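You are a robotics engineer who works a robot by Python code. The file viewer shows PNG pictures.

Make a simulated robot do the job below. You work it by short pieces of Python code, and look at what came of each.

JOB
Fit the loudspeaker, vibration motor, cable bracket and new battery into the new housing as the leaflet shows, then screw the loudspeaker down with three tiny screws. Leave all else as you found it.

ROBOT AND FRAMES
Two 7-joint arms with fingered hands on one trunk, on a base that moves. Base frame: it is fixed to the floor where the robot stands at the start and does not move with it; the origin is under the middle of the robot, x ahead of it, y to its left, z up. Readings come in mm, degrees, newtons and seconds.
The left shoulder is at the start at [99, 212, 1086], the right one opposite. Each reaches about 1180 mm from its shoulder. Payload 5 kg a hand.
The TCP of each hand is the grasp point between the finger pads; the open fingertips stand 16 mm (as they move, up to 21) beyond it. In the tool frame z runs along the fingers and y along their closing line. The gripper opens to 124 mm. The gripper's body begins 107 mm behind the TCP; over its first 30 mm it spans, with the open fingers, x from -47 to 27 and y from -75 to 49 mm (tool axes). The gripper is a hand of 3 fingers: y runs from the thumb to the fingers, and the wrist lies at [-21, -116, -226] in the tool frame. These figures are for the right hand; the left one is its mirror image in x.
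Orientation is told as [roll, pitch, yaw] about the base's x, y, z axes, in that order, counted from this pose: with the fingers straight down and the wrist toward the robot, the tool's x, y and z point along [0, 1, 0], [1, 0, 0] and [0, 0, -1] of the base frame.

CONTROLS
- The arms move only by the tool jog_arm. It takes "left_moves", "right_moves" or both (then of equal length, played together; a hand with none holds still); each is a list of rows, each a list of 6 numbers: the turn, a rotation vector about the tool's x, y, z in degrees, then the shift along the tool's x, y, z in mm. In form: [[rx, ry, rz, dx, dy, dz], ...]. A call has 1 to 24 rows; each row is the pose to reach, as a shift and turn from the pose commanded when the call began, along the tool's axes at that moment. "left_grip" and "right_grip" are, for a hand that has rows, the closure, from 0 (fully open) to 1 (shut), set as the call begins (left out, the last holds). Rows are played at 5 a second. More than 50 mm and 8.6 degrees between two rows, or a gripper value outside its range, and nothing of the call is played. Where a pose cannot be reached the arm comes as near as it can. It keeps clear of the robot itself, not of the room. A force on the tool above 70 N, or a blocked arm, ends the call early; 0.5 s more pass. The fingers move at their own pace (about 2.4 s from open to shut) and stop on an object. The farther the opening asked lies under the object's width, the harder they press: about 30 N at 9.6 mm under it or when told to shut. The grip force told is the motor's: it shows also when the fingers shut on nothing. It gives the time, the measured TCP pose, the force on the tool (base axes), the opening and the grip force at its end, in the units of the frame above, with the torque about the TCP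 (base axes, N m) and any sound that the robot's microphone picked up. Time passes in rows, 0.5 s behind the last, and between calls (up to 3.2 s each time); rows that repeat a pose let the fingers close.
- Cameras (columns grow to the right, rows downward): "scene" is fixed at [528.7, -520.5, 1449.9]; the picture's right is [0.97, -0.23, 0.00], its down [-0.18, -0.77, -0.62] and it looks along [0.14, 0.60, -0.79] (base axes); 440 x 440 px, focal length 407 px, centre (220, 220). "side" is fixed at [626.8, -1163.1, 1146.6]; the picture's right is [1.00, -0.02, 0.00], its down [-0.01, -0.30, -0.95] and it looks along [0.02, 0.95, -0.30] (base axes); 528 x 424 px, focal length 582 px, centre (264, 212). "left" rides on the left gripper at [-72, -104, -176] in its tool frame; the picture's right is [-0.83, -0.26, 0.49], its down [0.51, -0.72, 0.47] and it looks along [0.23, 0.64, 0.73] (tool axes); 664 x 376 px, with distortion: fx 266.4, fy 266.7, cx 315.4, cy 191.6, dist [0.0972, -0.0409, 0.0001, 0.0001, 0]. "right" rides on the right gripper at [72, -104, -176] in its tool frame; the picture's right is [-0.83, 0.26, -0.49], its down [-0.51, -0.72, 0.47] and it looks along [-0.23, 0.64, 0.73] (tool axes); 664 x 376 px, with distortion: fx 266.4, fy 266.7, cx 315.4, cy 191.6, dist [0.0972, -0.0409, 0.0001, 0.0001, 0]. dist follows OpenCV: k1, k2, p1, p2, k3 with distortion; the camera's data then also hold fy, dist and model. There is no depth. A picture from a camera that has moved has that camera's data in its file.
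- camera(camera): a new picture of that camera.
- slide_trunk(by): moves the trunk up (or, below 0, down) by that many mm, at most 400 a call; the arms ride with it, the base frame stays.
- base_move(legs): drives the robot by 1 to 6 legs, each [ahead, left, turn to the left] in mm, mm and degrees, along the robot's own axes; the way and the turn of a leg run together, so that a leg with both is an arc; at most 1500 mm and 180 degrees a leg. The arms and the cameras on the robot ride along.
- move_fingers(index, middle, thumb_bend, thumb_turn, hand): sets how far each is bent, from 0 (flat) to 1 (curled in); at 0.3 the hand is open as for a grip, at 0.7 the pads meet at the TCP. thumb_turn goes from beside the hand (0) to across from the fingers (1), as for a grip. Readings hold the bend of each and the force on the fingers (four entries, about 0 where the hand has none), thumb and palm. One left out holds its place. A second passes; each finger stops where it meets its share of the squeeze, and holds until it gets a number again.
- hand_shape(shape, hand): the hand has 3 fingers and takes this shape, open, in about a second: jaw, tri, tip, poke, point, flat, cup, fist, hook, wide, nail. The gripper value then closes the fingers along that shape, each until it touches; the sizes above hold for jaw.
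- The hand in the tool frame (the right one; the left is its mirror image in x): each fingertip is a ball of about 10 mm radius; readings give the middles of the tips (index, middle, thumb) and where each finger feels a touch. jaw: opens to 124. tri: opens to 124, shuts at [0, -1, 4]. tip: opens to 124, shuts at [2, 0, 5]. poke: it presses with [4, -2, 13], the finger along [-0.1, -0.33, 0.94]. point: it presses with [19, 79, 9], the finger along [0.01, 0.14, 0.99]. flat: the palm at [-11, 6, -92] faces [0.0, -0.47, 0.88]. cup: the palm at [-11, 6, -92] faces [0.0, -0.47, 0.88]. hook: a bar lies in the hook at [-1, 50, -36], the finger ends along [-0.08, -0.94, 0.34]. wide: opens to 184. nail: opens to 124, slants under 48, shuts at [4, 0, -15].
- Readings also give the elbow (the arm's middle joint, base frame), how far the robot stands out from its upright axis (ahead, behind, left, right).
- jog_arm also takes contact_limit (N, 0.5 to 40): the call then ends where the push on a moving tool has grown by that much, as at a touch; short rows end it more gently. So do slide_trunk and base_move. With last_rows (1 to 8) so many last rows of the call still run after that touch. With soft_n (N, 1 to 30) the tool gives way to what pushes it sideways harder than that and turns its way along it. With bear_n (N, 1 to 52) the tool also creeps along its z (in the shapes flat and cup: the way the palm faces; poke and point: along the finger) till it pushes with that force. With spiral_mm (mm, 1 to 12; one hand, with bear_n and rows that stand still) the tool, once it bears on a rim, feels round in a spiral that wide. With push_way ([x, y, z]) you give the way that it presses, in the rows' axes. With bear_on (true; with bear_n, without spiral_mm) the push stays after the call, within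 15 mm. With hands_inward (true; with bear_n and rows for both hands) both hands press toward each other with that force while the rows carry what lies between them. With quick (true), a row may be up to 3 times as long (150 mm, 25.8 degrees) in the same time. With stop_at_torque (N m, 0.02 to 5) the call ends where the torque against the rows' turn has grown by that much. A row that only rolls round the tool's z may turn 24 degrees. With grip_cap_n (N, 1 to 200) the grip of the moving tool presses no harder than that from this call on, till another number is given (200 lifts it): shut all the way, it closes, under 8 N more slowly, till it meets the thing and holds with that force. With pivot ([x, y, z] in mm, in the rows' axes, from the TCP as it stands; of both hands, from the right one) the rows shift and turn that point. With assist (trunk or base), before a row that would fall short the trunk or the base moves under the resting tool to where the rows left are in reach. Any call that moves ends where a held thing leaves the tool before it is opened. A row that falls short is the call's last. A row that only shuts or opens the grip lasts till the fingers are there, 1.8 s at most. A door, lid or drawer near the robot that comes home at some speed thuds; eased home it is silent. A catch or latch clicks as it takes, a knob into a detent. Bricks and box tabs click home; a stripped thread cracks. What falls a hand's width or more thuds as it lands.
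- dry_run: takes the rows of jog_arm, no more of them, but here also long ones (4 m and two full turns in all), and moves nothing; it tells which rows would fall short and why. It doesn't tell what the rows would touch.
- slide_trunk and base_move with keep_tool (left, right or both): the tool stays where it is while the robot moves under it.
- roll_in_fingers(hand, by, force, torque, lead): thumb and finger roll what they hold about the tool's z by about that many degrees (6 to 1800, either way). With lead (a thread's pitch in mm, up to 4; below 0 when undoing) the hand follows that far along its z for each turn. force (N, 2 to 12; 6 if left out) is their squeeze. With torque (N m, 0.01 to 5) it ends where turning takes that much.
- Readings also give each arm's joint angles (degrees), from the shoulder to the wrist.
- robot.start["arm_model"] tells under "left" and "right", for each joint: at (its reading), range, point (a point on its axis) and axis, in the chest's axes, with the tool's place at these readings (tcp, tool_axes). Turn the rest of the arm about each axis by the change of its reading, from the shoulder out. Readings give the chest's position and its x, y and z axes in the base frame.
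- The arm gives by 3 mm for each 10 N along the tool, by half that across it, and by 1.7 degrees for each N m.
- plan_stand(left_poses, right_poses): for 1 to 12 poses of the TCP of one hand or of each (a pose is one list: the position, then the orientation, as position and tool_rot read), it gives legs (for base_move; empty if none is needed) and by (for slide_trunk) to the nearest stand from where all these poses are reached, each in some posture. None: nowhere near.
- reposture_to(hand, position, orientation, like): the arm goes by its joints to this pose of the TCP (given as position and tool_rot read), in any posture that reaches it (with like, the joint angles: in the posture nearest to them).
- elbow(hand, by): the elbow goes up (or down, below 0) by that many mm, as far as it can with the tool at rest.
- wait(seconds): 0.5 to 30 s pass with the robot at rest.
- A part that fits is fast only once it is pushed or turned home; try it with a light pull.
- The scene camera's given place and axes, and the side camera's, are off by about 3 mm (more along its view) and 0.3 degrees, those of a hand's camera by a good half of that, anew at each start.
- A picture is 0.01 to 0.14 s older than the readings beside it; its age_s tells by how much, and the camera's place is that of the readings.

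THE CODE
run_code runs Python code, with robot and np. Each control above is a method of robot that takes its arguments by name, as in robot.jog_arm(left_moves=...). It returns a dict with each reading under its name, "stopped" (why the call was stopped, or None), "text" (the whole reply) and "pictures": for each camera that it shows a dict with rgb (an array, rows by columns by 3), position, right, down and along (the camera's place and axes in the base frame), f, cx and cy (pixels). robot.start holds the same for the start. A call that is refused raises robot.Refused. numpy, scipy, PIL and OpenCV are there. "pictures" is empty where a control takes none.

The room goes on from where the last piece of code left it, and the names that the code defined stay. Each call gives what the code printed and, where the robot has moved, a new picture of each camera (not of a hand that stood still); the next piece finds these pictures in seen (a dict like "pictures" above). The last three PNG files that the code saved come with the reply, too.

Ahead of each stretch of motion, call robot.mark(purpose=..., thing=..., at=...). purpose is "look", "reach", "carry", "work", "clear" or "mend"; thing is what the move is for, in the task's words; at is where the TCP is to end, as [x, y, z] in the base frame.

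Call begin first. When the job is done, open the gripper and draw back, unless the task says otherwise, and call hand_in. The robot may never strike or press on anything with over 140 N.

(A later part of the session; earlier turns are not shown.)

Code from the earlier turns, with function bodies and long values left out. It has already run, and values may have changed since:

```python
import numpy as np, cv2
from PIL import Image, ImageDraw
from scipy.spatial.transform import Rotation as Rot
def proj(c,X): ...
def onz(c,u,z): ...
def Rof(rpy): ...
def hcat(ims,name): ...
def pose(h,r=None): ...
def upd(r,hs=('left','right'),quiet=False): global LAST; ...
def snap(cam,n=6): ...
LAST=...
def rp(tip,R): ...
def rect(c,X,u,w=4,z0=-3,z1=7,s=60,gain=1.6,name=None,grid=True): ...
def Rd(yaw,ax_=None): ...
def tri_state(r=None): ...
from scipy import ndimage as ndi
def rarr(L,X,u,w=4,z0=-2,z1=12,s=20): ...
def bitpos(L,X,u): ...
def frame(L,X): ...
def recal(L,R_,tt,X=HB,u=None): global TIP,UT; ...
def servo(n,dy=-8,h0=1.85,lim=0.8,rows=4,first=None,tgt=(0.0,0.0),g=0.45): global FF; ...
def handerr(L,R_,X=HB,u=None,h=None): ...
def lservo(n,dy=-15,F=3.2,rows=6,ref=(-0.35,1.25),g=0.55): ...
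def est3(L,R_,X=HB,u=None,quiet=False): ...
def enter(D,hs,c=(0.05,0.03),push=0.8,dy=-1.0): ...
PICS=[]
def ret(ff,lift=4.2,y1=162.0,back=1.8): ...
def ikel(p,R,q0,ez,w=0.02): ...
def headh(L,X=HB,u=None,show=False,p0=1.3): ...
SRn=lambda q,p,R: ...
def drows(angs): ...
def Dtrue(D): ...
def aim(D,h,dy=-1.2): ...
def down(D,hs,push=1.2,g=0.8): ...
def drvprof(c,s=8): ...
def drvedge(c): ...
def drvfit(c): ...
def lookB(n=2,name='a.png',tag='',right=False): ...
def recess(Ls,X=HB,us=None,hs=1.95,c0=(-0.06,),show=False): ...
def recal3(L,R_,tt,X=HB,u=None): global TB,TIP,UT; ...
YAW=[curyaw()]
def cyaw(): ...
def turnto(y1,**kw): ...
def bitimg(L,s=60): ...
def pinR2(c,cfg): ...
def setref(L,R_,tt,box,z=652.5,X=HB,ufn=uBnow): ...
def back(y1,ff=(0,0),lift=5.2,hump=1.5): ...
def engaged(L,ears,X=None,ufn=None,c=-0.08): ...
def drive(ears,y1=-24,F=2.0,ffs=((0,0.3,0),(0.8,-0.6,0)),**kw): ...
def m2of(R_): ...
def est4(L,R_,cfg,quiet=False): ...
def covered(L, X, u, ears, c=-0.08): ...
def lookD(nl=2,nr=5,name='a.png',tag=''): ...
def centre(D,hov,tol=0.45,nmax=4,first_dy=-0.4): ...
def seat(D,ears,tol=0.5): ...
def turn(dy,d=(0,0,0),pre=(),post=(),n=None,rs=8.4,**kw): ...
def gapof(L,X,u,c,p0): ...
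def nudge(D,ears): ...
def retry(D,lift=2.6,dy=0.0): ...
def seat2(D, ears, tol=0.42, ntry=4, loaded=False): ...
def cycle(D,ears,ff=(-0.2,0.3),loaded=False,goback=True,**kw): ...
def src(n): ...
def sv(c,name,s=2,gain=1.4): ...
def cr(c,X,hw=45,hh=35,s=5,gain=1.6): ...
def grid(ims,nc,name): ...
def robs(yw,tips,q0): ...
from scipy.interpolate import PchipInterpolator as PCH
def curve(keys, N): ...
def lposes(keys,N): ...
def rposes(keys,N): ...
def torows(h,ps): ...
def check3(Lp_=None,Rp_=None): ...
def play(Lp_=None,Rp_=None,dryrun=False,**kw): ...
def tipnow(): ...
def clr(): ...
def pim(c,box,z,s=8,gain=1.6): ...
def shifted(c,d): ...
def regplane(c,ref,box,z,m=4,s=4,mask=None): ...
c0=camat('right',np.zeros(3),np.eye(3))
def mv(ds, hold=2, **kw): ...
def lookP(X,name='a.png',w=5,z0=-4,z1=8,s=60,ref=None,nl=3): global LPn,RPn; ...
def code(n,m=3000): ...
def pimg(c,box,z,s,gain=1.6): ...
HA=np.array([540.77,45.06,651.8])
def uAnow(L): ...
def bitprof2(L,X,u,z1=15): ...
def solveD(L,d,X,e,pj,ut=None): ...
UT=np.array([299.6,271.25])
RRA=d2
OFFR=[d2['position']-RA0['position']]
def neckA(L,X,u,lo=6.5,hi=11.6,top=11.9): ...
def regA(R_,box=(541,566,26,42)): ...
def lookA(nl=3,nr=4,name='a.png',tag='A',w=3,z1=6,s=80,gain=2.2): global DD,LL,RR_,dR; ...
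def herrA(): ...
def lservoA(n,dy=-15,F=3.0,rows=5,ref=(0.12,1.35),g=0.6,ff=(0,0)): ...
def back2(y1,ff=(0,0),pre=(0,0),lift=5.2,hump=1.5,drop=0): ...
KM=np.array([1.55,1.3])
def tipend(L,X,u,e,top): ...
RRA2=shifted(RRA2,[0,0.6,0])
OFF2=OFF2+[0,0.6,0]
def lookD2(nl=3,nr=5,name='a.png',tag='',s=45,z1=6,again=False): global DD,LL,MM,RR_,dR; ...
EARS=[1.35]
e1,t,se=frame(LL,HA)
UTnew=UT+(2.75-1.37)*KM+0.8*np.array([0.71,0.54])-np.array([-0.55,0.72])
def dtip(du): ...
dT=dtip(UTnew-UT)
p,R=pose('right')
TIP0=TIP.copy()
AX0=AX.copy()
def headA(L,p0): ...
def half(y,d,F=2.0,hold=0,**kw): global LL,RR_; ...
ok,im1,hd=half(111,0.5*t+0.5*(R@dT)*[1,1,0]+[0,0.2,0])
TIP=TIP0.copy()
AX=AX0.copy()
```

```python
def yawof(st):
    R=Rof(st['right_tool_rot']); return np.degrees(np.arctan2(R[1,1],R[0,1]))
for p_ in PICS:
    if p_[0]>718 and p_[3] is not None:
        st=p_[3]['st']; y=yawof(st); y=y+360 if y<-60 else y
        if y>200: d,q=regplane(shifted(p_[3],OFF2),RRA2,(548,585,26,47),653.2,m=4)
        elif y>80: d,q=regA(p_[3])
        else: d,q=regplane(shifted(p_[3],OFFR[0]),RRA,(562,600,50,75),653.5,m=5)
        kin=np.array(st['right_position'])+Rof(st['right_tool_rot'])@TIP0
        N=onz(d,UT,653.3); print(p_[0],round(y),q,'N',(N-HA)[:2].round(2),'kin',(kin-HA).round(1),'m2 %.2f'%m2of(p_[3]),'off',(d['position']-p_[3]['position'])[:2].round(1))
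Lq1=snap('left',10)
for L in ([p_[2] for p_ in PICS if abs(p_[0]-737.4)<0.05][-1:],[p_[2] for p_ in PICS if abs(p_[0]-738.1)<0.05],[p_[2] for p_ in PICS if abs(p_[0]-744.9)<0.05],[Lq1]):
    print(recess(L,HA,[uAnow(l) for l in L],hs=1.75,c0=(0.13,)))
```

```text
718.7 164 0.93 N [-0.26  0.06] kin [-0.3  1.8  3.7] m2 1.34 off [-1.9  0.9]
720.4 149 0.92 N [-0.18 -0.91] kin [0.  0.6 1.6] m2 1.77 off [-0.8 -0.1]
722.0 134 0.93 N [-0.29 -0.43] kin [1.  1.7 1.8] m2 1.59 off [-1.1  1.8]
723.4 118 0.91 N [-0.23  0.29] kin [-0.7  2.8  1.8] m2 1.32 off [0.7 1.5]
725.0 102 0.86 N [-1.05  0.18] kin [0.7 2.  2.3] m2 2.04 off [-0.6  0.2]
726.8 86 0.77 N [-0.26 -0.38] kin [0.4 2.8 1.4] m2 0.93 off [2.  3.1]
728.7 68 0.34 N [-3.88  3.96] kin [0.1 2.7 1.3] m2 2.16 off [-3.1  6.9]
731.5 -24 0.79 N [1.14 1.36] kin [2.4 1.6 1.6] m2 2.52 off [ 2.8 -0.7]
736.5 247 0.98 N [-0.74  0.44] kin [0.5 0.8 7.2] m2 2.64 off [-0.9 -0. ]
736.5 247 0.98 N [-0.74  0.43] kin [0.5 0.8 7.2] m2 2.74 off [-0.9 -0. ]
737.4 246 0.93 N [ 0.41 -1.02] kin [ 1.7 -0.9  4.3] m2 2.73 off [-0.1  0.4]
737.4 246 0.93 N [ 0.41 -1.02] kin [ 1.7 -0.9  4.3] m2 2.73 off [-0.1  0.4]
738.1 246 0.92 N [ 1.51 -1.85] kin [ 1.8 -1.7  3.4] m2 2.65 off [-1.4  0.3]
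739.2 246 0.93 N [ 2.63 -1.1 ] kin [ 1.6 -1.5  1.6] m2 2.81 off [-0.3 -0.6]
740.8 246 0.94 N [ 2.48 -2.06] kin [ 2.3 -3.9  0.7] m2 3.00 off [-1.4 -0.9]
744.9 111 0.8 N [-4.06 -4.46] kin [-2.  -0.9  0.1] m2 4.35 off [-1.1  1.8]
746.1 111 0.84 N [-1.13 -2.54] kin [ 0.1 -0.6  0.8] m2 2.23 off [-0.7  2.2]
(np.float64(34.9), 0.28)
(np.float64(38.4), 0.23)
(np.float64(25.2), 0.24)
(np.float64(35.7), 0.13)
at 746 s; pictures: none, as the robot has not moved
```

```python
FY=PCH([-30,-24,30,86,112,160,200,246,260],np.array([(1.35,0.85),(1.4,1.0),(1.55,2.8),(1.55,3.9),(1.55,3.65),(0.7,2.6),(0.3,1.4),(0,0),(-0.1,-0.3)]))
def back3(y1,ff=(0,0),lift=5.2,hump=1.2,drop=0,n=None,lv=0.8):
    p,R0_=pose('right'); y0=cyaw(); tot=y1-y0; n=n or int(min(21,max(abs(tot)/11,3))); ff=np.array([ff[0],ff[1],0.]); z=np.array([0,0,1.])
    a=R0_@AX; E=np.cross(a,[0,0,-1.])*lv; fy=lambda y:np.r_[FY(y)-FY(y0),0]
    seq=[(0,0,0.55*lift*z),(0,0,lift*z)]+[(tot*k/n,k/n,fy(y0+tot*k/n)+(lift-drop*k/n+hump*np.sin(np.pi*k/n)**0.5)*z+ff*k/n) for k in range(1,n)]+[(tot,1,fy(y1)+(lift-drop)*z+ff)]*2
    rows=[]
    for an,f,d in seq:
        Q=R0_.T@Rot.from_rotvec([0,0,np.radians(an)]).as_matrix()@Rot.from_rotvec(E*f).as_matrix()@R0_; rv=Rot.from_matrix(Q).as_rotvec(degrees=True)
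        if an>90 and rv@(R0_.T@z)<0: rv=rv*(1-360/np.linalg.norm(rv))
        rows.append([float(x) for x in np.r_[rv,R0_.T@d]])
    r=robot.jog_arm(right_moves=rows,pivot=[float(x) for x in TIP],quick=True); upd(r,('right',),quiet=True); YAW[0]=y1
    p,R=pose('right'); print('BACK t',r['t'],'yaw %.1f'%cyaw(),'lean',(R@AX)[:2].round(3),r['stopped'],'ff',np.array(r['right_finger forces'])[[0,1,4]],'tip',(p+R@TIP).round(1),'elbow',r['right_elbow'],[l for l in r['text'].split('\n') if 'short' in l or 'sound' in l]); return r
def lookD2(nl=3,nr=5,name='a.png',tag='',s=45,z1=6,again=False):
    # four readings (e1, proj, m2, hand pose) -> tip; the swivel has two unknowns, e1 and m2 settle both
    global LL,RR_,DD,dR,MM,SW
    if not again: LL=snap('left',nl); RR_=snap('right',nr)
    u=uAnow(LL); e,pj,ln=neckA(LL,HA,u); pt,ratio,et=tipend(LL,HA,u,e,EARS[0]+0.85)
    if ratio<0.6 and abs(et-e)<0.3: pj=pt; e=(e+et)/2
    dR,q=regplane(shifted(RR_,OFF2),RRA2,(548,585,26,47),653.2,m=4); MM=m2of(RR_)
    e1,t,se=frame(LL,HA); ce=np.sqrt(1-se*se); y=np.radians(cyaw()-60); md=np.array([np.cos(y),np.sin(y),0]); mn=np.array([np.sin(y),-np.cos(y),0])
    def tip(tt): return HA+e*e1+tt*t+np.array([0,0,(pj+se*tt)/ce])
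    def sw(tt): Q=tip(tt); return Q-onz(dR,UT,Q[2])
    a,b=sw(0)@md,sw(1)@md; tt=((MM-1.37)/0.65+MB[0]-a)/(b-a); DD=tip(tt)-HA; SW=sw(tt)
    print('   reg',q,'m2 %.2f lean %.3f tip %.2f | e1 %.2f proj %.2f t %.2f h %.2f'%(MM,ln,ratio,e,pj,tt,DD[2]),'xy',DD[:2].round(2),'swivel',np.round([SW@md,SW@mn],2))
    PICS.append((LAST['t'],tag,LL,RR_,DD,LAST.get('right_mean force'))); return rect(LL,HA,u,w=3,z0=-3,z1=z1,s=s,gain=2.0,name=name)
MB=[0.0]; keep=YAW[0]; keepL=LAST
for p_ in [p_ for p_ in PICS if 736<p_[0]<741][1:]:
    LL,RR_=p_[2],p_[3]; LAST=p_[3]['st']; YAW[0]=246; print(p_[0],end=''); lookD2(again=True,name=None); PICS.pop()
LAST=keepL; YAW[0]=keep; print(cyaw())
```

```text
736.5   reg 0.98 m2 2.74 lean -0.004 tip 0.80 | e1 -0.26 proj 2.72 t 3.34 h 5.66 xy [-1.47  3.01] swivel [2.11 1.4 ]
737.4   reg 0.93 m2 2.73 lean -0.002 tip 0.27 | e1 0.14 proj 3.16 t 1.03 h 4.58 xy [-0.64  0.82] swivel [2.09 1.02]
737.4   reg 0.93 m2 2.73 lean -0.002 tip 0.27 | e1 0.14 proj 3.16 t 1.03 h 4.58 xy [-0.64  0.82] swivel [2.09 1.02]
738.1   reg 0.92 m2 2.65 lean 0.007 tip 0.38 | e1 0.17 proj 3.11 t -0.61 h 3.37 xy [ 0.16 -0.61] swivel [1.97 0.81]
739.2   reg 0.93 m2 2.81 lean 0.002 tip 0.93 | e1 0.02 proj 1.37 t -0.54 h 1.30 xy [ 0.25 -0.47] swivel [2.21 0.92]
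740.8   reg 0.94 m2 3.00 lean 0.019 tip 0.84 | e1 0.12 proj 1.22 t 0.22 h 1.64 xy [-0.22  0.13] swivel [2.51 2.41]
111.29654659501286
at 746 s; pictures: none, as the robot has not moved
```

```python
known={717.5:(0.08,0.12,1.72),718.7:(0.06,0.12,1.72),720.4:(0.05,0.2,1.72),722.0:(0.08,0.15,1.72),723.4:(0.03,0.12,1.72),725.0:(0.11,0.05,1.72),726.8:(0.14,0.35,1.55),740.8:(0.12,0.3,1.65),744.9:(1.39,-0.45,0.57),746.1:(1.17,-0.35,0.57),739.2:(0.02,0.3,1.88)}
rows=[]
for p_ in PICS:
    k=round(p_[0],1)
    if k in known and p_[3] is not None:
        st=p_[3]['st']; y=yawof(st); y=y+360 if y<-60 else y
        d,q=regplane(shifted(p_[3],OFF2),RRA2,(548,585,26,47),653.2,m=4) if y>200 else regA(p_[3])
        e_,t_,h_=known[k]; Q=HA+e_*e1+t_*t+[0,0,h_]; s_=Q-onz(d,UT,Q[2]); yy=np.radians(y); a=s_@[np.sin(yy),-np.cos(yy),0]; b=s_@[np.cos(yy),np.sin(yy),0]
        F=(p_[5] or [0,0,2.2])[2]+0.3; al,ed=drvedge(p_[3]); rows.append((k,y,a,b,F,m2of(p_[3]),*[np.median(ed[(al>x)&(al<x+4)]) for x in (2,6,10,14,18,22,26)]))
rows=np.array(rows); print(rows.round(2))
m=rows[:,0]!=739.2
for cols in ([2,3],[2,3,4]):
    A_=np.c_[np.ones(len(rows)),rows[:,cols]]; k=np.linalg.lstsq(A_[m],rows[m,5],rcond=None)[0]; print(k.round(3),(rows[:,5]-A_@k).round(2))
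ims=[Image.fromarray(np.clip(drvprof(p_[3])[0]*2.2,0,255).astype(np.uint8)).resize((144,372)) for p_ in PICS if round(p_[0],1) in known and p_[3] is not None]; hcat(ims[-9:],'a.png')
```

```text
[[717.5  164.3    0.08  -0.08   0.89   1.34   2.04   2.09   1.58   1.31   1.34   1.47   1.62]
 [718.7  164.4    0.1   -0.03   2.4    1.34   1.76   1.97   1.55   1.17   1.33   1.51   1.7 ]
 [720.4  149.2    0.98   0.61   3.32   1.77   1.89   2.3    1.94   1.5    1.83   2.09   2.4 ]
 [722.   134.3    0.51   0.37   2.56   1.59   1.76   2.09   1.9    1.49   1.51   1.93   2.04]
 [723.4  118.1    0.08  -0.14   2.58   1.32   1.78   1.97   1.86   1.22   1.32   1.49   1.74]
 [725.   102.2    0.92  -0.28   0.94   2.04   2.12   2.3    1.96   1.77   2.07   2.43   2.67]
 [726.8   86.    -0.07   0.62   2.97   0.93   1.6    1.67   1.54   0.9    0.88   1.03   1.2 ]
 [739.2  245.8    3.18   0.1    0.51   2.81   2.52   2.76   2.     2.45   2.9    3.17   3.38]
 [740.8  245.8    3.45  -0.87   2.39   3.     2.67   2.85   2.44   2.68   3.14   3.45   3.75]
 [744.9  110.9    3.94   1.59   2.5    4.35   3.23   3.78   3.75   4.07   4.38   4.67   4.77]
 [746.1  111.1    0.73   0.98   1.17   2.23   2.46   2.6    2.19   1.96   2.3    2.61   2.77]]
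[1.21 0.65 0.3 ] [ 0.1   0.07 -0.26 -0.07  0.1   0.32 -0.43 -0.49 -0.18  0.1   0.25]
[ 1.66  0.66  0.35 -0.22] [-0.15  0.15 -0.03  0.02  0.22  0.08 -0.25 -0.87 -0.11  0.07  0.  ]
at 746 s; pictures: a.png
```

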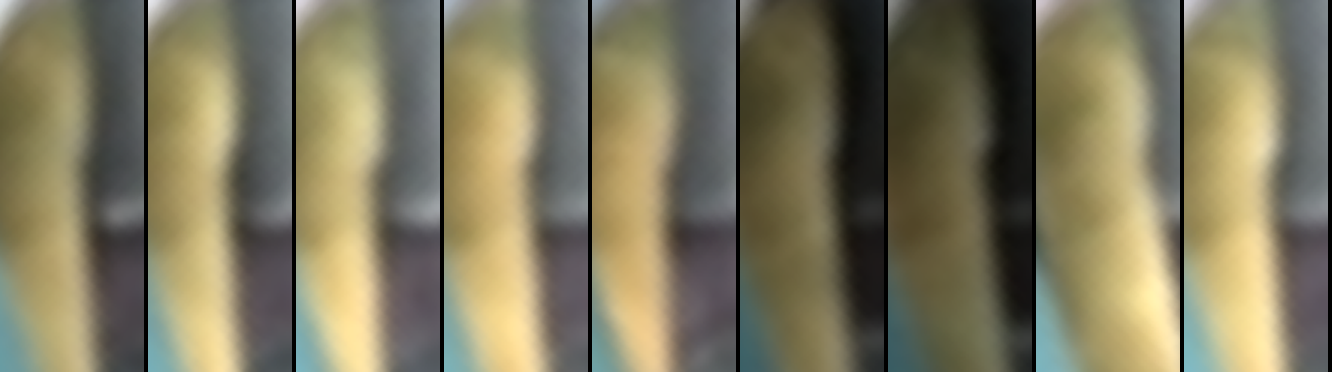

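```python
def lookD2(nl=3,nr=5,name='a.png',tag='',s=45,z1=6,again=False):
    global LL,RR_,DD,dR,MM,SW
    if not again: LL=snap('left',nl); RR_=snap('right',nr)
    u=uAnow(LL); e,pj,ln=neckA(LL,HA,u); pt,ratio,et=tipend(LL,HA,u,e,EARS[0]+0.85)
    if ratio<0.6 and abs(et-e)<0.3: pj=pt; e=(e+et)/2
    dR,q=regplane(shifted(RR_,OFF2),RRA2,(548,585,26,47),653.2,m=4); MM=m2of(RR_)
    e1,t,se=frame(LL,HA); ce=np.sqrt(1-se*se); y=np.radians(cyaw()-114); md=np.array([np.cos(y),np.sin(y),0]); mn=np.array([np.sin(y),-np.cos(y),0])
    def tip(tt): return HA+e*e1+tt*t+np.array([0,0,(pj+se*tt)/ce])
    def sw(tt): Q=tip(tt); return Q-onz(dR,UT,Q[2])
    a,b=sw(0)@md,sw(1)@md; tt=((MM-1.26)/0.83+MB[0]-a)/(b-a); DD=tip(tt)-HA; SW=sw(tt)
    print('   reg',q,'m2 %.2f lean %.3f tip %.2f | e1 %.2f proj %.2f t %.2f h %.2f'%(MM,ln,ratio,e,pj,tt,DD[2]),'xy',DD[:2].round(2),'swivel',np.round([SW@md,SW@mn],2))
    PICS.append((LAST['t'],tag,LL,RR_,DD,LAST.get('right_mean force'))); return rect(LL,HA,u,w=3,z0=-3,z1=z1,s=s,gain=2.0,name=name)
MB=[1.35]
for p_ in [p_ for p_ in PICS if 736<p_[0]<741][1:]:
    LL,RR_=p_[2],p_[3]; LAST=p_[3]['st']; YAW[0]=246; print(p_[0],end=''); lookD2(again=True,name=None); PICS.pop()
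LAST=keepL; YAW[0]=keep
robot.mark(purpose='work',thing='second tiny screw (drive it)',at=[float(x) for x in rp(HA+[0,0,4],Rd(246))])
r=back3(246.6,ff=(1.2,-0.2),lift=5.2,drop=0.8); im=lookD2(8,5,s=70); print(recess([LL],HA,[uAnow(LL)],hs=1.75,c0=(0.13,))); tri_state()
```

```text
736.5   reg 0.98 m2 2.74 lean -0.004 tip 0.80 | e1 -0.26 proj 2.72 t 4.13 h 6.21 xy [-1.87  3.69] swivel [ 3.14 -1.  ]
737.4   reg 0.93 m2 2.73 lean -0.002 tip 0.27 | e1 0.14 proj 3.16 t 2.13 h 5.35 xy [-1.2   1.76] swivel [ 3.12 -1.25]
737.4   reg 0.93 m2 2.73 lean -0.002 tip 0.27 | e1 0.14 proj 3.16 t 2.13 h 5.35 xy [-1.2   1.76] swivel [ 3.12 -1.25]
738.1   reg 0.92 m2 2.65 lean 0.007 tip 0.38 | e1 0.17 proj 3.11 t 0.63 h 4.23 xy [-0.46  0.46] swivel [ 3.02 -1.31]
739.2   reg 0.93 m2 2.81 lean 0.002 tip 0.93 | e1 0.02 proj 1.37 t 0.66 h 2.14 xy [-0.35  0.56] swivel [ 3.22 -1.44]
740.8   reg 0.94 m2 3.00 lean 0.019 tip 0.84 | e1 0.12 proj 1.22 t 0.24 h 1.66 xy [-0.23  0.15] swivel [ 3.45 -0.62]
BACK t 749.8 yaw 246.5 lean [ 0.01 -0.  ] None ff [2.5 1.6 2.6] tip [540.2  41.1 655.1] elbow [551.8, -233.2, 1092.0] []
code445:3: RuntimeWarning: Mean of empty slice.
  side=np.minimum(g[:,abs(a-e-0.9)<0.1].mean(1),g[:,abs(a-e+0.9)<0.1].mean(1))[::-1]
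numpy/_core/_methods.py:136: RuntimeWarning: invalid value encountered in divide
  ret = um.true_divide(
   reg 0.93 m2 3.59 lean 0.179 tip 0.49 | e1 2.42 proj 2.60 t 2.37 h 4.84 xy [-3.29  0.81] swivel [ 4.16 -1.23]
(np.float64(27.4), 0.23)
centre [-3.6  2.2] gaps im,mt,ti [106. 117. 137.] ff [2.5 1.6 2.6] normal [-0.17 -0.06  0.98]
at 750 s; pictures: scene, right, side, a.png
```

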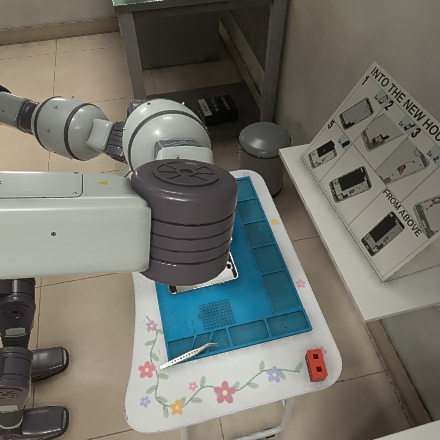

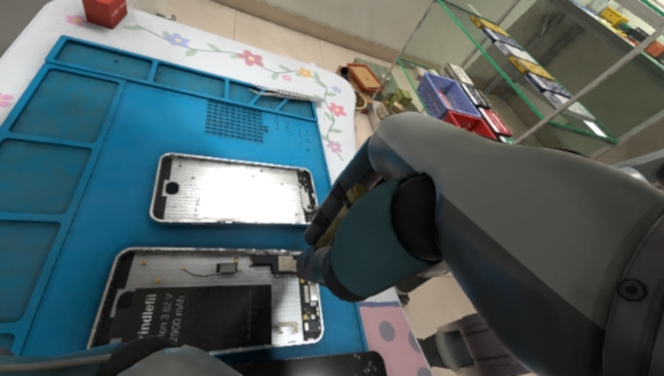

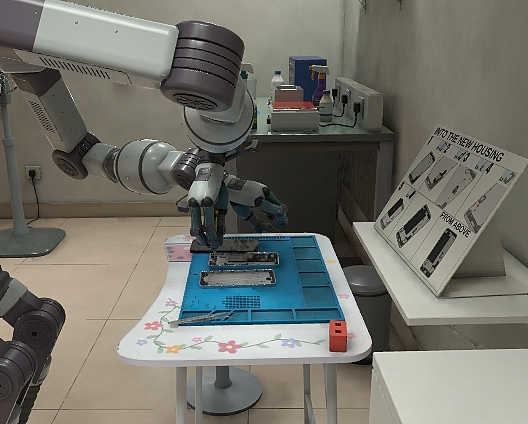

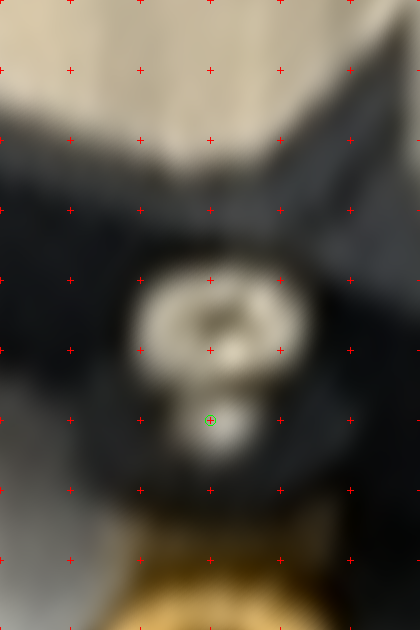

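```python
rect(LL,HA,uAnow(LL),w=7,z0=-3,z1=16,s=45,gain=1.7,name='a.png'); print((onz(dR,UT,656.5)-HA).round(2),(onz(dR,UT,653.3)-HA).round(2))
ims=[rect(L,HA,uAnow(L),w=2,z0=0,z1=3,s=110,gain=1.9,grid=False) for L in ([p_[2] for p_ in PICS if abs(p_[0]-737.4)<0.05][-1],[p_[2] for p_ in PICS if abs(p_[0]-738.1)<0.05][0],LL)]; hcat(ims,'b.png')
```

```text
[ 0.37 -1.47  4.7 ] [-0.8  -2.59  1.5 ]
at 750 s; pictures: a.png, b.png
```

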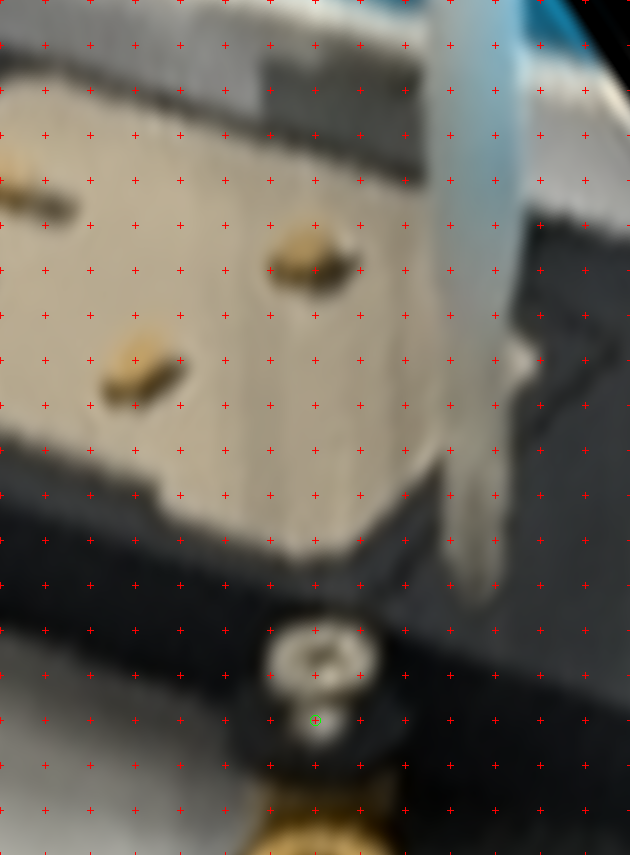

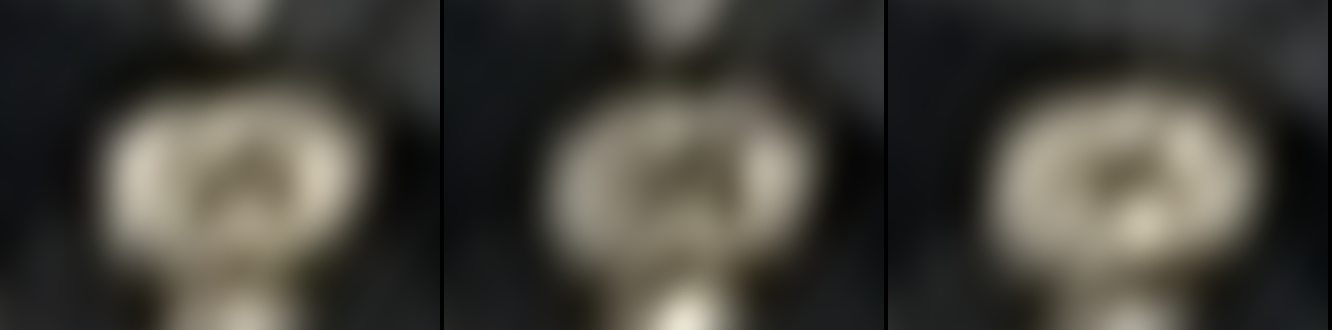

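```python
FY=PCH([-30,-24,30,86,112,160,200,246,260],np.array([(1.35,0.85),(1.4,1.0),(1.6,2.5),(1.7,3.45),(1.7,3.2),(0.8,2.2),(0.35,1.2),(0,0),(-0.1,-0.3)]))
def solve2(e,pj):
    e1,t,se=frame(LL,HA); ce=np.sqrt(1-se*se); y=np.radians(cyaw()-114); md=np.array([np.cos(y),np.sin(y),0])
    tip=lambda tt:HA+e*e1+tt*t+np.array([0,0,(pj+se*tt)/ce]); sw=lambda tt:(tip(tt)-onz(dR,UT,tip(tt)[2]))@md
    tt=((MM-1.26)/0.83+MB[0]-sw(0))/(sw(1)-sw(0)); return tip(tt)-HA
DD=solve2(3.6,2.97); print(DD)
TIP=TIP0+np.array([-2.4,-0.05,-0.4])-1.0*AX0; AX=AX0+np.array([-2.4,-0.05,0])/44; AX/=np.linalg.norm(AX)
def level(d,dy=0,n=2,hold=2,lv=1.0):
    p,R0_=pose('right'); E=np.cross(R0_@AX,[0,0,-1.])*lv; rows=[]
    for k in list(range(1,n+1))+[n]*hold:
        Q=R0_.T@Rot.from_rotvec([0,0,np.radians(dy*k/n)]).as_matrix()@Rot.from_rotvec(E*k/n).as_matrix()@R0_
        rows.append([float(x) for x in np.r_[Rot.from_matrix(Q).as_rotvec(degrees=True),R0_.T@(np.array(d)*k/n)]])
    r=robot.jog_arm(right_moves=rows,pivot=[float(x) for x in TIP]); upd(r,('right',),quiet=True); p,R=pose('right')
    print('t',r['t'],'yaw %.1f'%cyaw(),'lean',(R@AX)[:2].round(3),r['stopped'],r.get('right_mean force'),np.array(r['right_finger forces'])[[0,1,4]],tipnow().round(1)); return r
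CA=np.array([-0.25,0.2]); print(cyaw())
r=level(np.r_[CA-DD[:2],4.1-DD[2]],dy=4,n=3); im=lookD2(8,5,s=70); print(recess([LL],HA,[uAnow(LL)],hs=1.75,c0=(0.13,)))
```

```text
[-4.18  0.    5.11]
246.49101161658052
t 750.9 yaw 250.4 lean [ 0.01 -0.  ] None [0.0, -0.32, -0.23] [2.5 1.6 2.6] [542.6  41.9 655.9]
   reg 0.92 m2 3.60 lean 0.019 tip 0.57 | e1 0.76 proj 3.22 t -0.60 h 3.50 xy [-0.35 -0.9 ] swivel [ 4.17 -2.18]
(np.float64(42.4), 0.24)
at 751 s; pictures: scene, right, side, a.png
```

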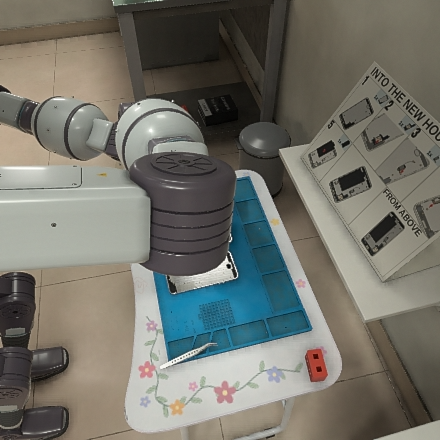

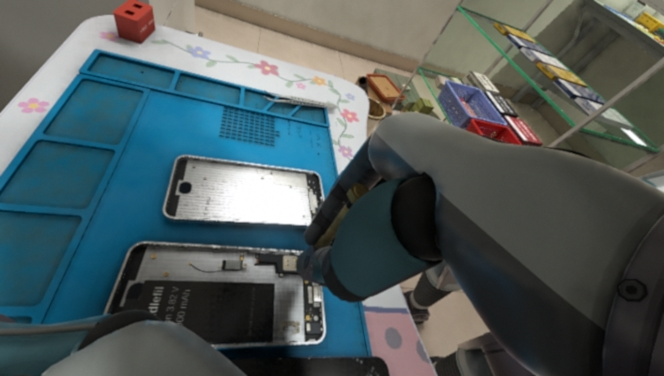

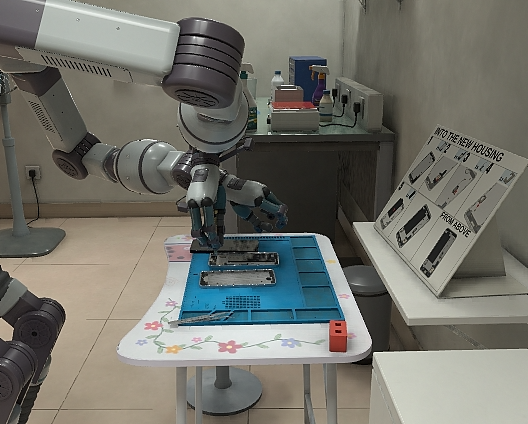

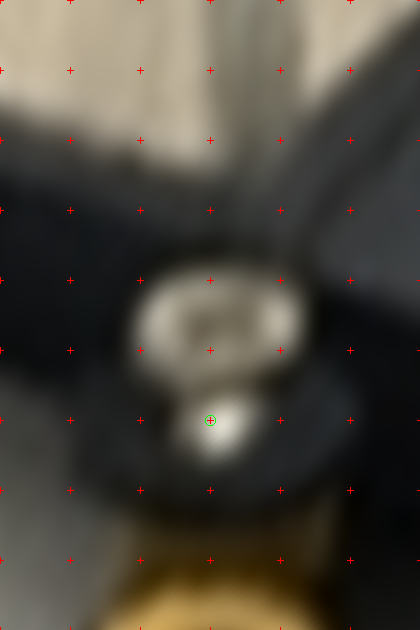

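```python
r=level(np.r_[CA-DD[:2],0.3],dy=246.3-cyaw(),n=2); im=lookD2(4,5,s=70)
```

```text
t 751.9 yaw 246.4 lean [-0.  0.] None [0.4, 0.22, -0.27] [2.5 1.6 2.6] [542.1  43.3 655. ]
   reg 0.92 m2 3.61 lean 0.007 tip 0.16 | e1 -1.20 proj 3.53 t 1.17 h 5.14 xy [0.44 1.62] swivel [ 4.18 -2.38]
at 752 s; pictures: scene, right, side, a.png
```

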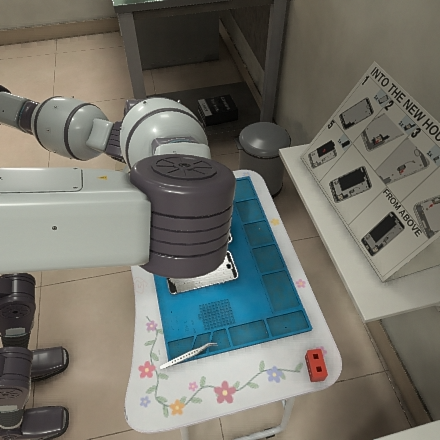

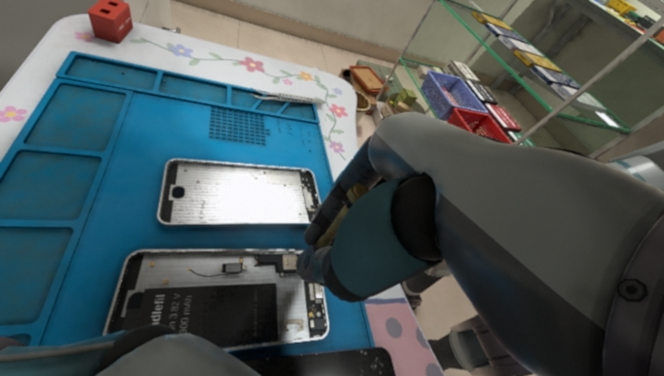

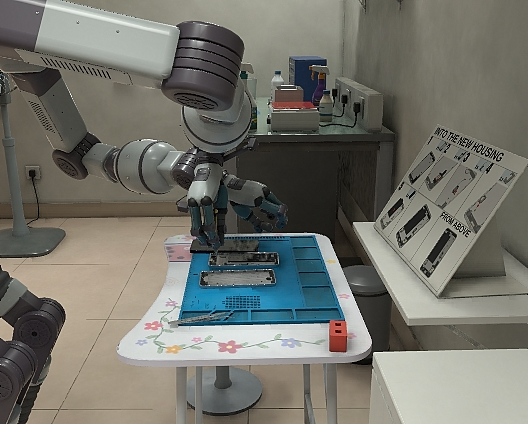

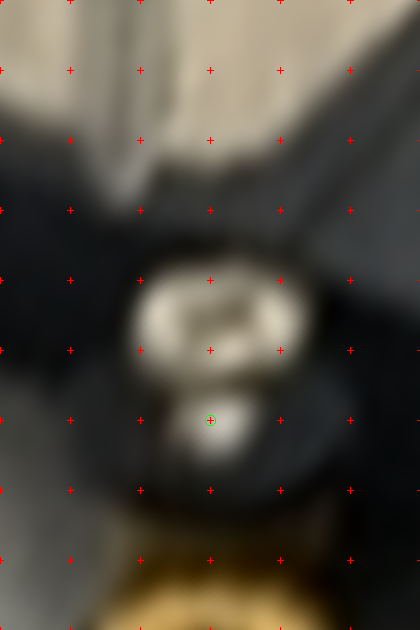

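```python
YIN=[246.3]
def seatA(tol=0.36,ntry=3,loaded=False,load=0.75):
    hs=(EARS[0]-0.27+0.57*0.3)/0.82; hov=hs+2.4; cum=np.zeros(3); obs=[]; ims=[]
    for tr in range(ntry):
        if loaded:
            d=np.r_[-0.6*(DD[:2]-CA) if not obs else CA-(np.mean(obs,0)+cum)[:2],0]; lift=hov-max(DD[2],hs)+0.4*max(LAST['right_mean force'][2]+0.3,0)+0.2
            r=turn(0.3,pre=[(0,0,lift*0.75)],d=d+[0,0,lift*0.25],n=1,post=[(0,0,0)]*2); cum+=d+[0,0,lift]; ims.append(lookD2(name=None))
        for k in range(7):
            obs.append(DD-cum); w=0.65**np.arange(len(obs))[::-1]; m=np.average(obs,0,w)+cum
            if np.hypot(*(DD[:2]-CA))<tol+0.025*k and np.hypot(*(m[:2]-CA))<0.6 and hs+1.2<DD[2]<hov+1.2: break
            g=0.75 if len(obs)==1 else 1; d=np.r_[g*(CA-m[:2]),(hov-m[2])*0.8]; sg=-1 if cyaw()>YIN[0]-0.2 else 1
            r=turn(0.35*sg,pre=[(0,0,d[2])] if d[2]>0.7 else [],d=(d[0],d[1],0 if d[2]>0.7 else d[2]),n=1 if abs(d[2])<2 else 2,post=[(0,0,0)]*2); cum+=d; ims.append(lookD2(name=None))
        gap=DD[2]-hs; r=turn(0,pre=[(0,0,-gap*0.5)],d=(0,0,-gap*0.5-load),n=1,post=[(0,0,0)]*3); cum[2]-=gap+load
        ims.append(lookD2(4,4,name=None,tag='entered')); e1,t,se=frame(LL,HA); er=DD[:2]-CA
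        ok=abs(er@e1[:2])<0.2 and abs(er@t[:2])<0.5 and DD[2]<hs+0.5
        if ok: break
        loaded=True
    hcat(ims[-5:],'a.png'); return ok
ok=seatA(ntry=1); print(ok)
```

```text
t 752.6 yaw 246.4 lean [-0.  0.] None F [0.15, 0.05, -0.36] ff [2.5 1.7 2.6] tip [542.7  43.8 654.8] []
   reg 0.93 m2 3.66 lean 0.022 tip 0.73 | e1 -0.07 proj 2.32 t 0.68 h 3.31 xy [-0.28  0.63] swivel [ 4.24 -1.9 ]
t 753.5 yaw 246.0 lean [-0.  0.] None F [-0.26, -0.29, -0.06] ff [2.5 1.7 2.6] tip [540.8  43.1 656.5] []
   reg 0.91 m2 3.53 lean 0.024 tip 0.75 | e1 -0.00 proj 2.52 t 0.49 h 3.42 xy [-0.25  0.43] swivel [ 4.08 -2.04]
t 754.6 yaw 246.0 lean [-0.  0.] None F [-0.04, -0.17, 3.03] ff [2.6 1.8 2.7] tip [542.2  42.1 654. ] []
   reg 0.91 m2 3.42 lean 0.010 tip 0.51 | e1 0.71 proj 3.21 t -0.52 h 3.56 xy [-0.35 -0.81] swivel [ 3.96 -2.84]
False
at 755 s; pictures: scene, side, a.png
```

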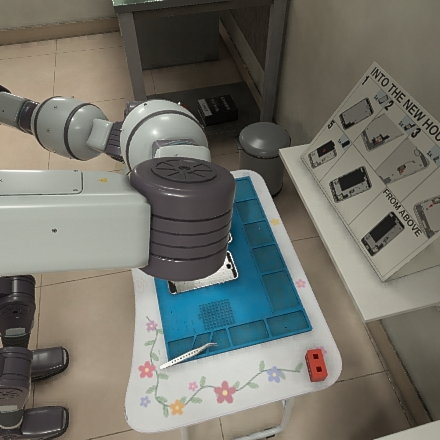

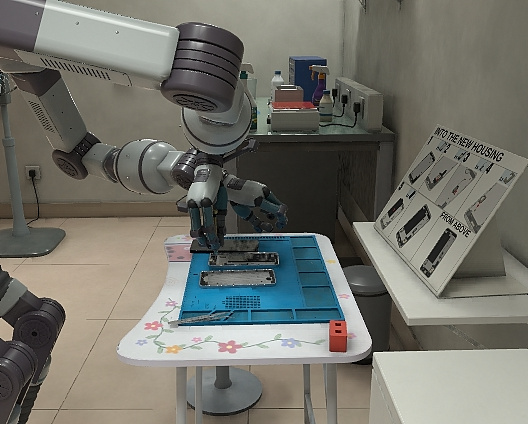

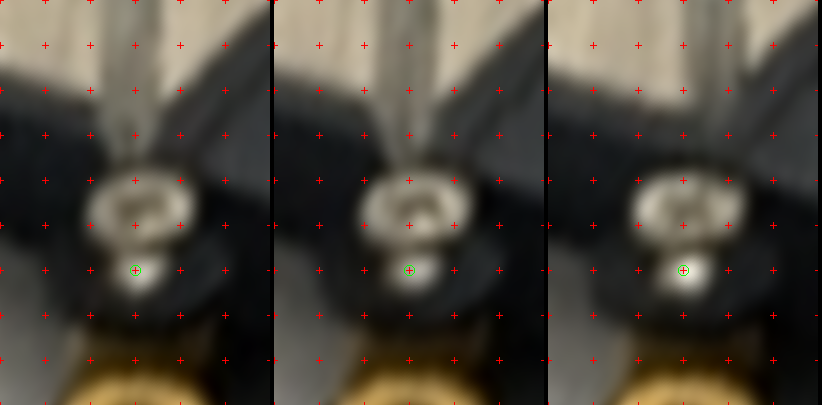

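```python
ims=[]
for p_ in PICS[-5:]:
    L=p_[2] if p_ is not PICS[-1] else snap('left',12); ims.append(rect(L,HA,uAnow(L),w=2,z0=0,z1=13,s=65,gain=2.2 if False else 1.8))
    d,q=regplane(shifted(p_[3],OFF2),RRA2,(548,585,26,47),653.2,m=4); print(p_[0],(onz(d,UT,654.3)-HA).round(2),p_[5],np.round(neckA(L,HA,uAnow(L)),2),(np.array(p_[3]['st']['right_position'])).round(1),p_[3]['st']['right_tool_rot'])
hcat(ims,'a.png'); rect(L,HA,uAnow(L),w=3,z0=-1,z1=6,s=110,gain=4,name='b.png')
```

```text
750.9 [ 3.88 -2.59  2.5 ] [0.0, -0.32, -0.23] [0.65 3.77 0.02] [546.2  42.9 703.9] [12.4, -1.4, -109.8]
751.9 [ 4.17 -0.83  2.5 ] [0.4, 0.22, -0.27] [-1.21  3.47  0.01] [546.1  44.1 703. ] [12.1, -1.5, -113.8]
752.6 [ 3.71 -1.52  2.5 ] [0.15, 0.05, -0.36] [-0.07  2.32  0.02] [546.7  44.6 702.8] [12.1, -1.5, -113.8]
753.5 [ 3.7  -1.58  2.5 ] [-0.26, -0.29, -0.06] [-0.    2.52  0.02] [544.8  43.8 704.5] [12.0, -1.5, -114.2]
754.6 [ 4.07 -2.24  2.5 ] [-0.04, -0.17, 3.03] [0.7  3.42 0.01] [546.2  42.8 702. ] [12.0, -1.5, -114.2]
at 755 s; pictures: a.png, b.png
```

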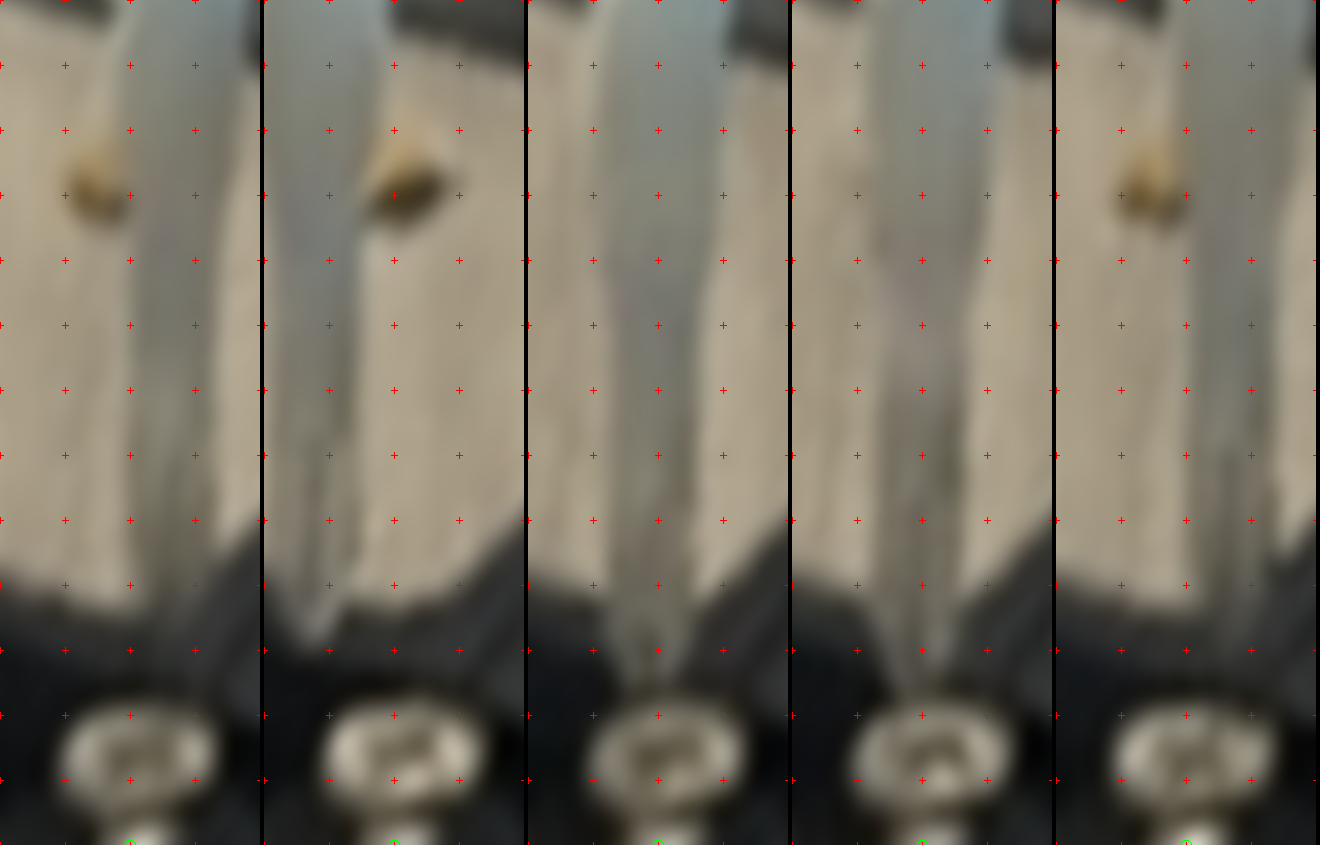

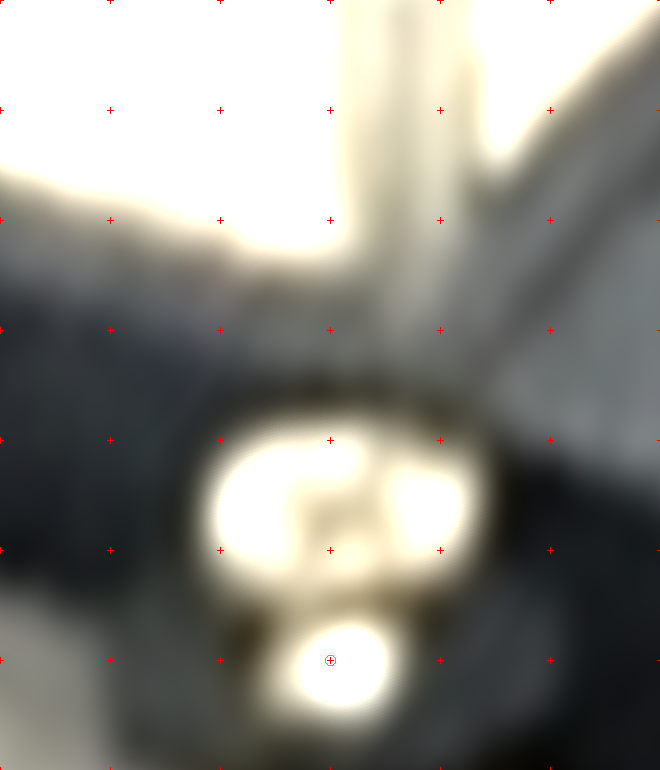

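```python
keepL=LAST; keep=YAW[0]; MB=[0.0]
man={750.9:(0.7,3.22),751.9:(-1.2,3.47),752.6:(-0.07,2.8),753.5:(0.0,2.7),754.6:(0.7,3.27),740.8:(0.12,1.22),739.2:(0.02,1.37),738.1:(0.17,3.11),749.8:(3.6,2.97)}
for p_ in list(PICS):
    k=round(p_[0],1)
    if k in man:
        LL,RR_=p_[2],p_[3]; LAST=p_[3]['st']; YAW[0]=246; dR,q=regplane(shifted(RR_,OFF2),RRA2,(548,585,26,47),653.2,m=4); MM=m2of(RR_); D=solve2(*man[k]); s_=HA+D-onz(dR,UT,HA[2]+D[2]); y=np.radians(cyaw()-114)
        print(k,'t %.2f h %.2f'%(D@t,D[2]),'swivel',np.round([s_@[np.cos(y),np.sin(y),0],s_@[np.sin(y),-np.cos(y),0]],2))
LAST=keepL; YAW[0]=keep
```

```text
738.1 t -0.75 h 3.27 swivel [ 1.67 -1.1 ]
739.2 t -0.72 h 1.17 swivel [ 1.87 -1.22]
740.8 t -1.14 h 0.69 swivel [ 2.1 -0.4]
749.8 t 0.73 h 4.14 swivel [ 2.81 -2.37]
750.9 t -2.05 h 2.49 swivel [ 2.82 -2.03]
751.9 t -0.27 h 4.05 swivel [ 2.83 -2.16]
752.6 t -0.72 h 2.92 swivel [ 2.89 -2.  ]
753.5 t -0.93 h 2.65 swivel [ 2.73 -1.95]
754.6 t -1.95 h 2.63 swivel [ 2.61 -2.66]
at 755 s; pictures: none, as the robot has not moved
```

```python
MB=[-0.15]
def seatA(tol=0.36,ntry=3,loaded=False,load=0.8):
    hs=(EARS[0]-0.27+0.57*0.3)/0.82; hov=hs+2.7; cum=np.zeros(3); obs=[]; ims=[]
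    for tr in range(ntry):
        if loaded:
            d=np.r_[-0.8*(DD[:2]-CA) if not obs else CA-(np.mean(obs,0)+cum)[:2],0]; lift=hov-DD[2]+0.55*max(LAST['right_mean force'][2]+0.3,0)
            r=turn(0.3,pre=[(0,0,lift*0.85)],d=d+[0,0,lift*0.15],n=1,post=[(0,0,0)]*2); cum+=d+[0,0,lift]; ims.append(lookD2(name=None))
        for k in range(7):
            obs.append(DD-cum); w=0.65**np.arange(len(obs))[::-1]; m=np.average(obs,0,w)+cum
            if np.hypot(*(DD[:2]-CA))<tol+0.025*k and np.hypot(*(m[:2]-CA))<0.6 and hs+1.7<DD[2]<hov+1.2: break
            g=0.8 if len(obs)==1 else 1; d=np.r_[g*(CA-m[:2]),(hov-m[2])*0.8]; sg=-1 if cyaw()>YIN[0]-0.2 else 1
            r=turn(0.35*sg,pre=[(0,0,d[2])] if d[2]>0.7 else [],d=(d[0],d[1],0 if d[2]>0.7 else d[2]),n=1 if abs(d[2])<2 else 2,post=[(0,0,0)]*2); cum+=d; ims.append(lookD2(name=None))
        gap=DD[2]-hs; r=turn(0,pre=[(0,0,-gap*0.5)],d=(0,0,-gap*0.5-load),n=1,post=[(0,0,0)]*3); cum[2]-=gap+load
        ims.append(lookD2(4,4,name=None,tag='entered')); e1,t,se=frame(LL,HA); er=DD[:2]-CA
        ok=abs(er@e1[:2])<0.2 and abs(er@t[:2])<0.45 and abs(DD[2]-hs)<0.45
        if ok: break
        loaded=True
    hcat(ims[-5:],'a.png'); return ok
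DD=0.7*e1-2.15*t+[0,0,2.45]
ok=seatA(ntry=1,loaded=True); print(ok)
```

```text
t 755.5 yaw 246.0 lean [-0.  0.] None F [0.21, -0.32, -0.18] ff [2.3 1.9 2.7] tip [540.9  44.2 655.4] []
   reg 0.92 m2 3.01 lean 0.016 tip 0.21 | e1 -0.16 proj 3.27 t -0.35 h 3.75 xy [ 0.32 -0.22] swivel [ 1.96 -2.18]
t 756.2 yaw 246.4 lean [-0.  0.] None F [0.59, 0.11, -0.12] ff [2.4 1.8 2.6] tip [541.2  43.8 656.1] []
   reg 0.92 m2 2.95 lean 0.010 tip 0.39 | e1 -0.05 proj 3.97 t -0.42 h 4.55 xy [ 0.25 -0.34] swivel [ 1.89 -2.15]
t 756.9 yaw 246.4 lean [-0.  0.] None F [-0.18, -0.15, -0.21] ff [2.3 1.8 2.5] tip [540.5  44.6 656.6] []
   reg 0.92 m2 3.04 lean 0.019 tip 0.50 | e1 0.65 proj 3.62 t 0.45 h 4.73 xy [-0.79  0.06] swivel [ 1.99 -2.17]
t 757.6 yaw 245.9 lean [-0.  0.] None F [0.28, -0.02, -0.62] ff [2.5 1.8 2.7] tip [541.1  45.8 655.6] []
   reg 0.93 m2 3.20 lean 0.007 tip 0.25 | e1 -0.21 proj 3.20 t 1.39 h 4.88 xy [-0.52  1.31] swivel [ 2.19 -2.23]
t 758.3 yaw 245.9 lean [-0.  0.] None F [0.62, 0.16, -0.73] ff [2.5 1.7 2.7] tip [540.   44.  655.2] []
   reg 0.92 m2 3.21 lean 0.019 tip 0.70 | e1 0.67 proj 2.52 t 0.42 h 3.37 xy [-0.8   0.02] swivel [ 2.2  -2.17]
t 759.0 yaw 246.4 lean [-0.  0.] None F [-0.2, -0.61, 0.19] ff [2.4 1.8 2.6] tip [539.2  45.1 656.7] []
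   reg 0.92 m2 2.97 lean 0.016 tip 0.40 | e1 0.60 proj 3.58 t 0.18 h 4.49 xy [-0.61 -0.15] swivel [ 1.91 -2.24]
t 759.7 yaw 246.4 lean [-0.  0.] None F [-0.36, -0.05, -0.89] ff [2.4 1.8 2.5] tip [541.9  45.6 656. ] []
   reg 0.94 m2 3.06 lean 0.013 tip 0.30 | e1 -0.24 proj 3.11 t 0.91 h 4.43 xy [-0.26  0.91] swivel [ 2.01 -2.3 ]
t 760.4 yaw 245.9 lean [-0.  0.] None F [0.02, -0.4, -0.17] ff [2.3 1.8 2.5] tip [541.9  45.6 655.9] []
   reg 0.94 m2 3.13 lean 0.015 tip 0.48 | e1 -0.20 proj 3.05 t 1.00 h 4.43 xy [-0.34  0.96] swivel [ 2.1  -2.37]
t 761.5 yaw 245.9 lean [-0.  0.] None F [-0.14, 0.16, 2.59] ff [2.5 2.  2.8] tip [540.9  43.1 654.3] []
   reg 0.93 m2 3.72 lean 0.002 tip 0.79 | e1 0.22 proj 1.67 t 0.20 h 2.18 xy [-0.29  0.05] swivel [ 2.81 -2.47]
False
at 762 s; pictures: scene, side, a.png
```

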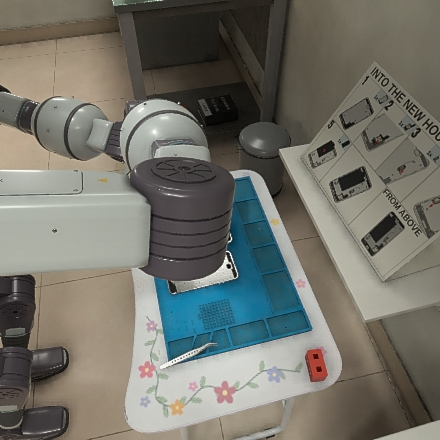

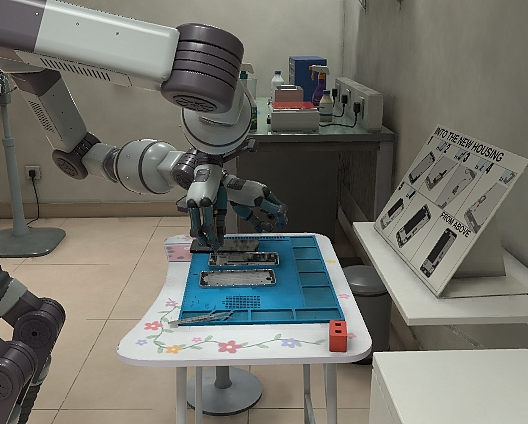

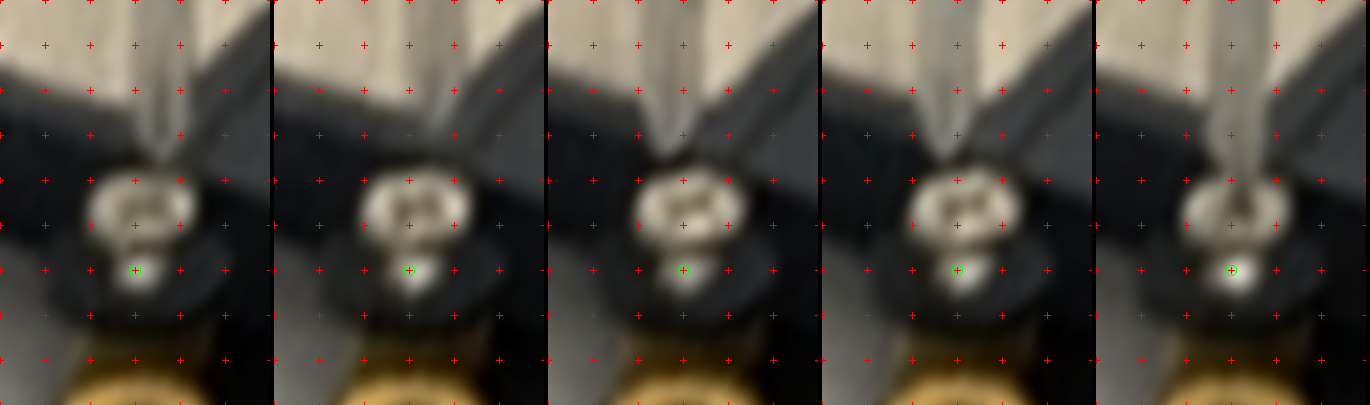

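```python
r=turn(-14,d=0.6*t-0.1*e1+[0,0,0.1],n=3,post=[(0,0,0)]*2); im=lookD2(4,4,s=80)
```

```text
t 762.6 yaw 231.9 lean [ 0. -0.] None F [0.13, -0.08, 2.45] ff [2.5 1.9 2.7] tip [540.4  43.9 653.2] []
   reg 0.91 m2 2.91 lean 0.012 tip 0.86 | e1 0.29 proj 1.77 t 0.59 h 2.57 xy [-0.54  0.36] swivel [ 1.84 -2.57]
at 763 s; pictures: scene, right, side, a.png
```

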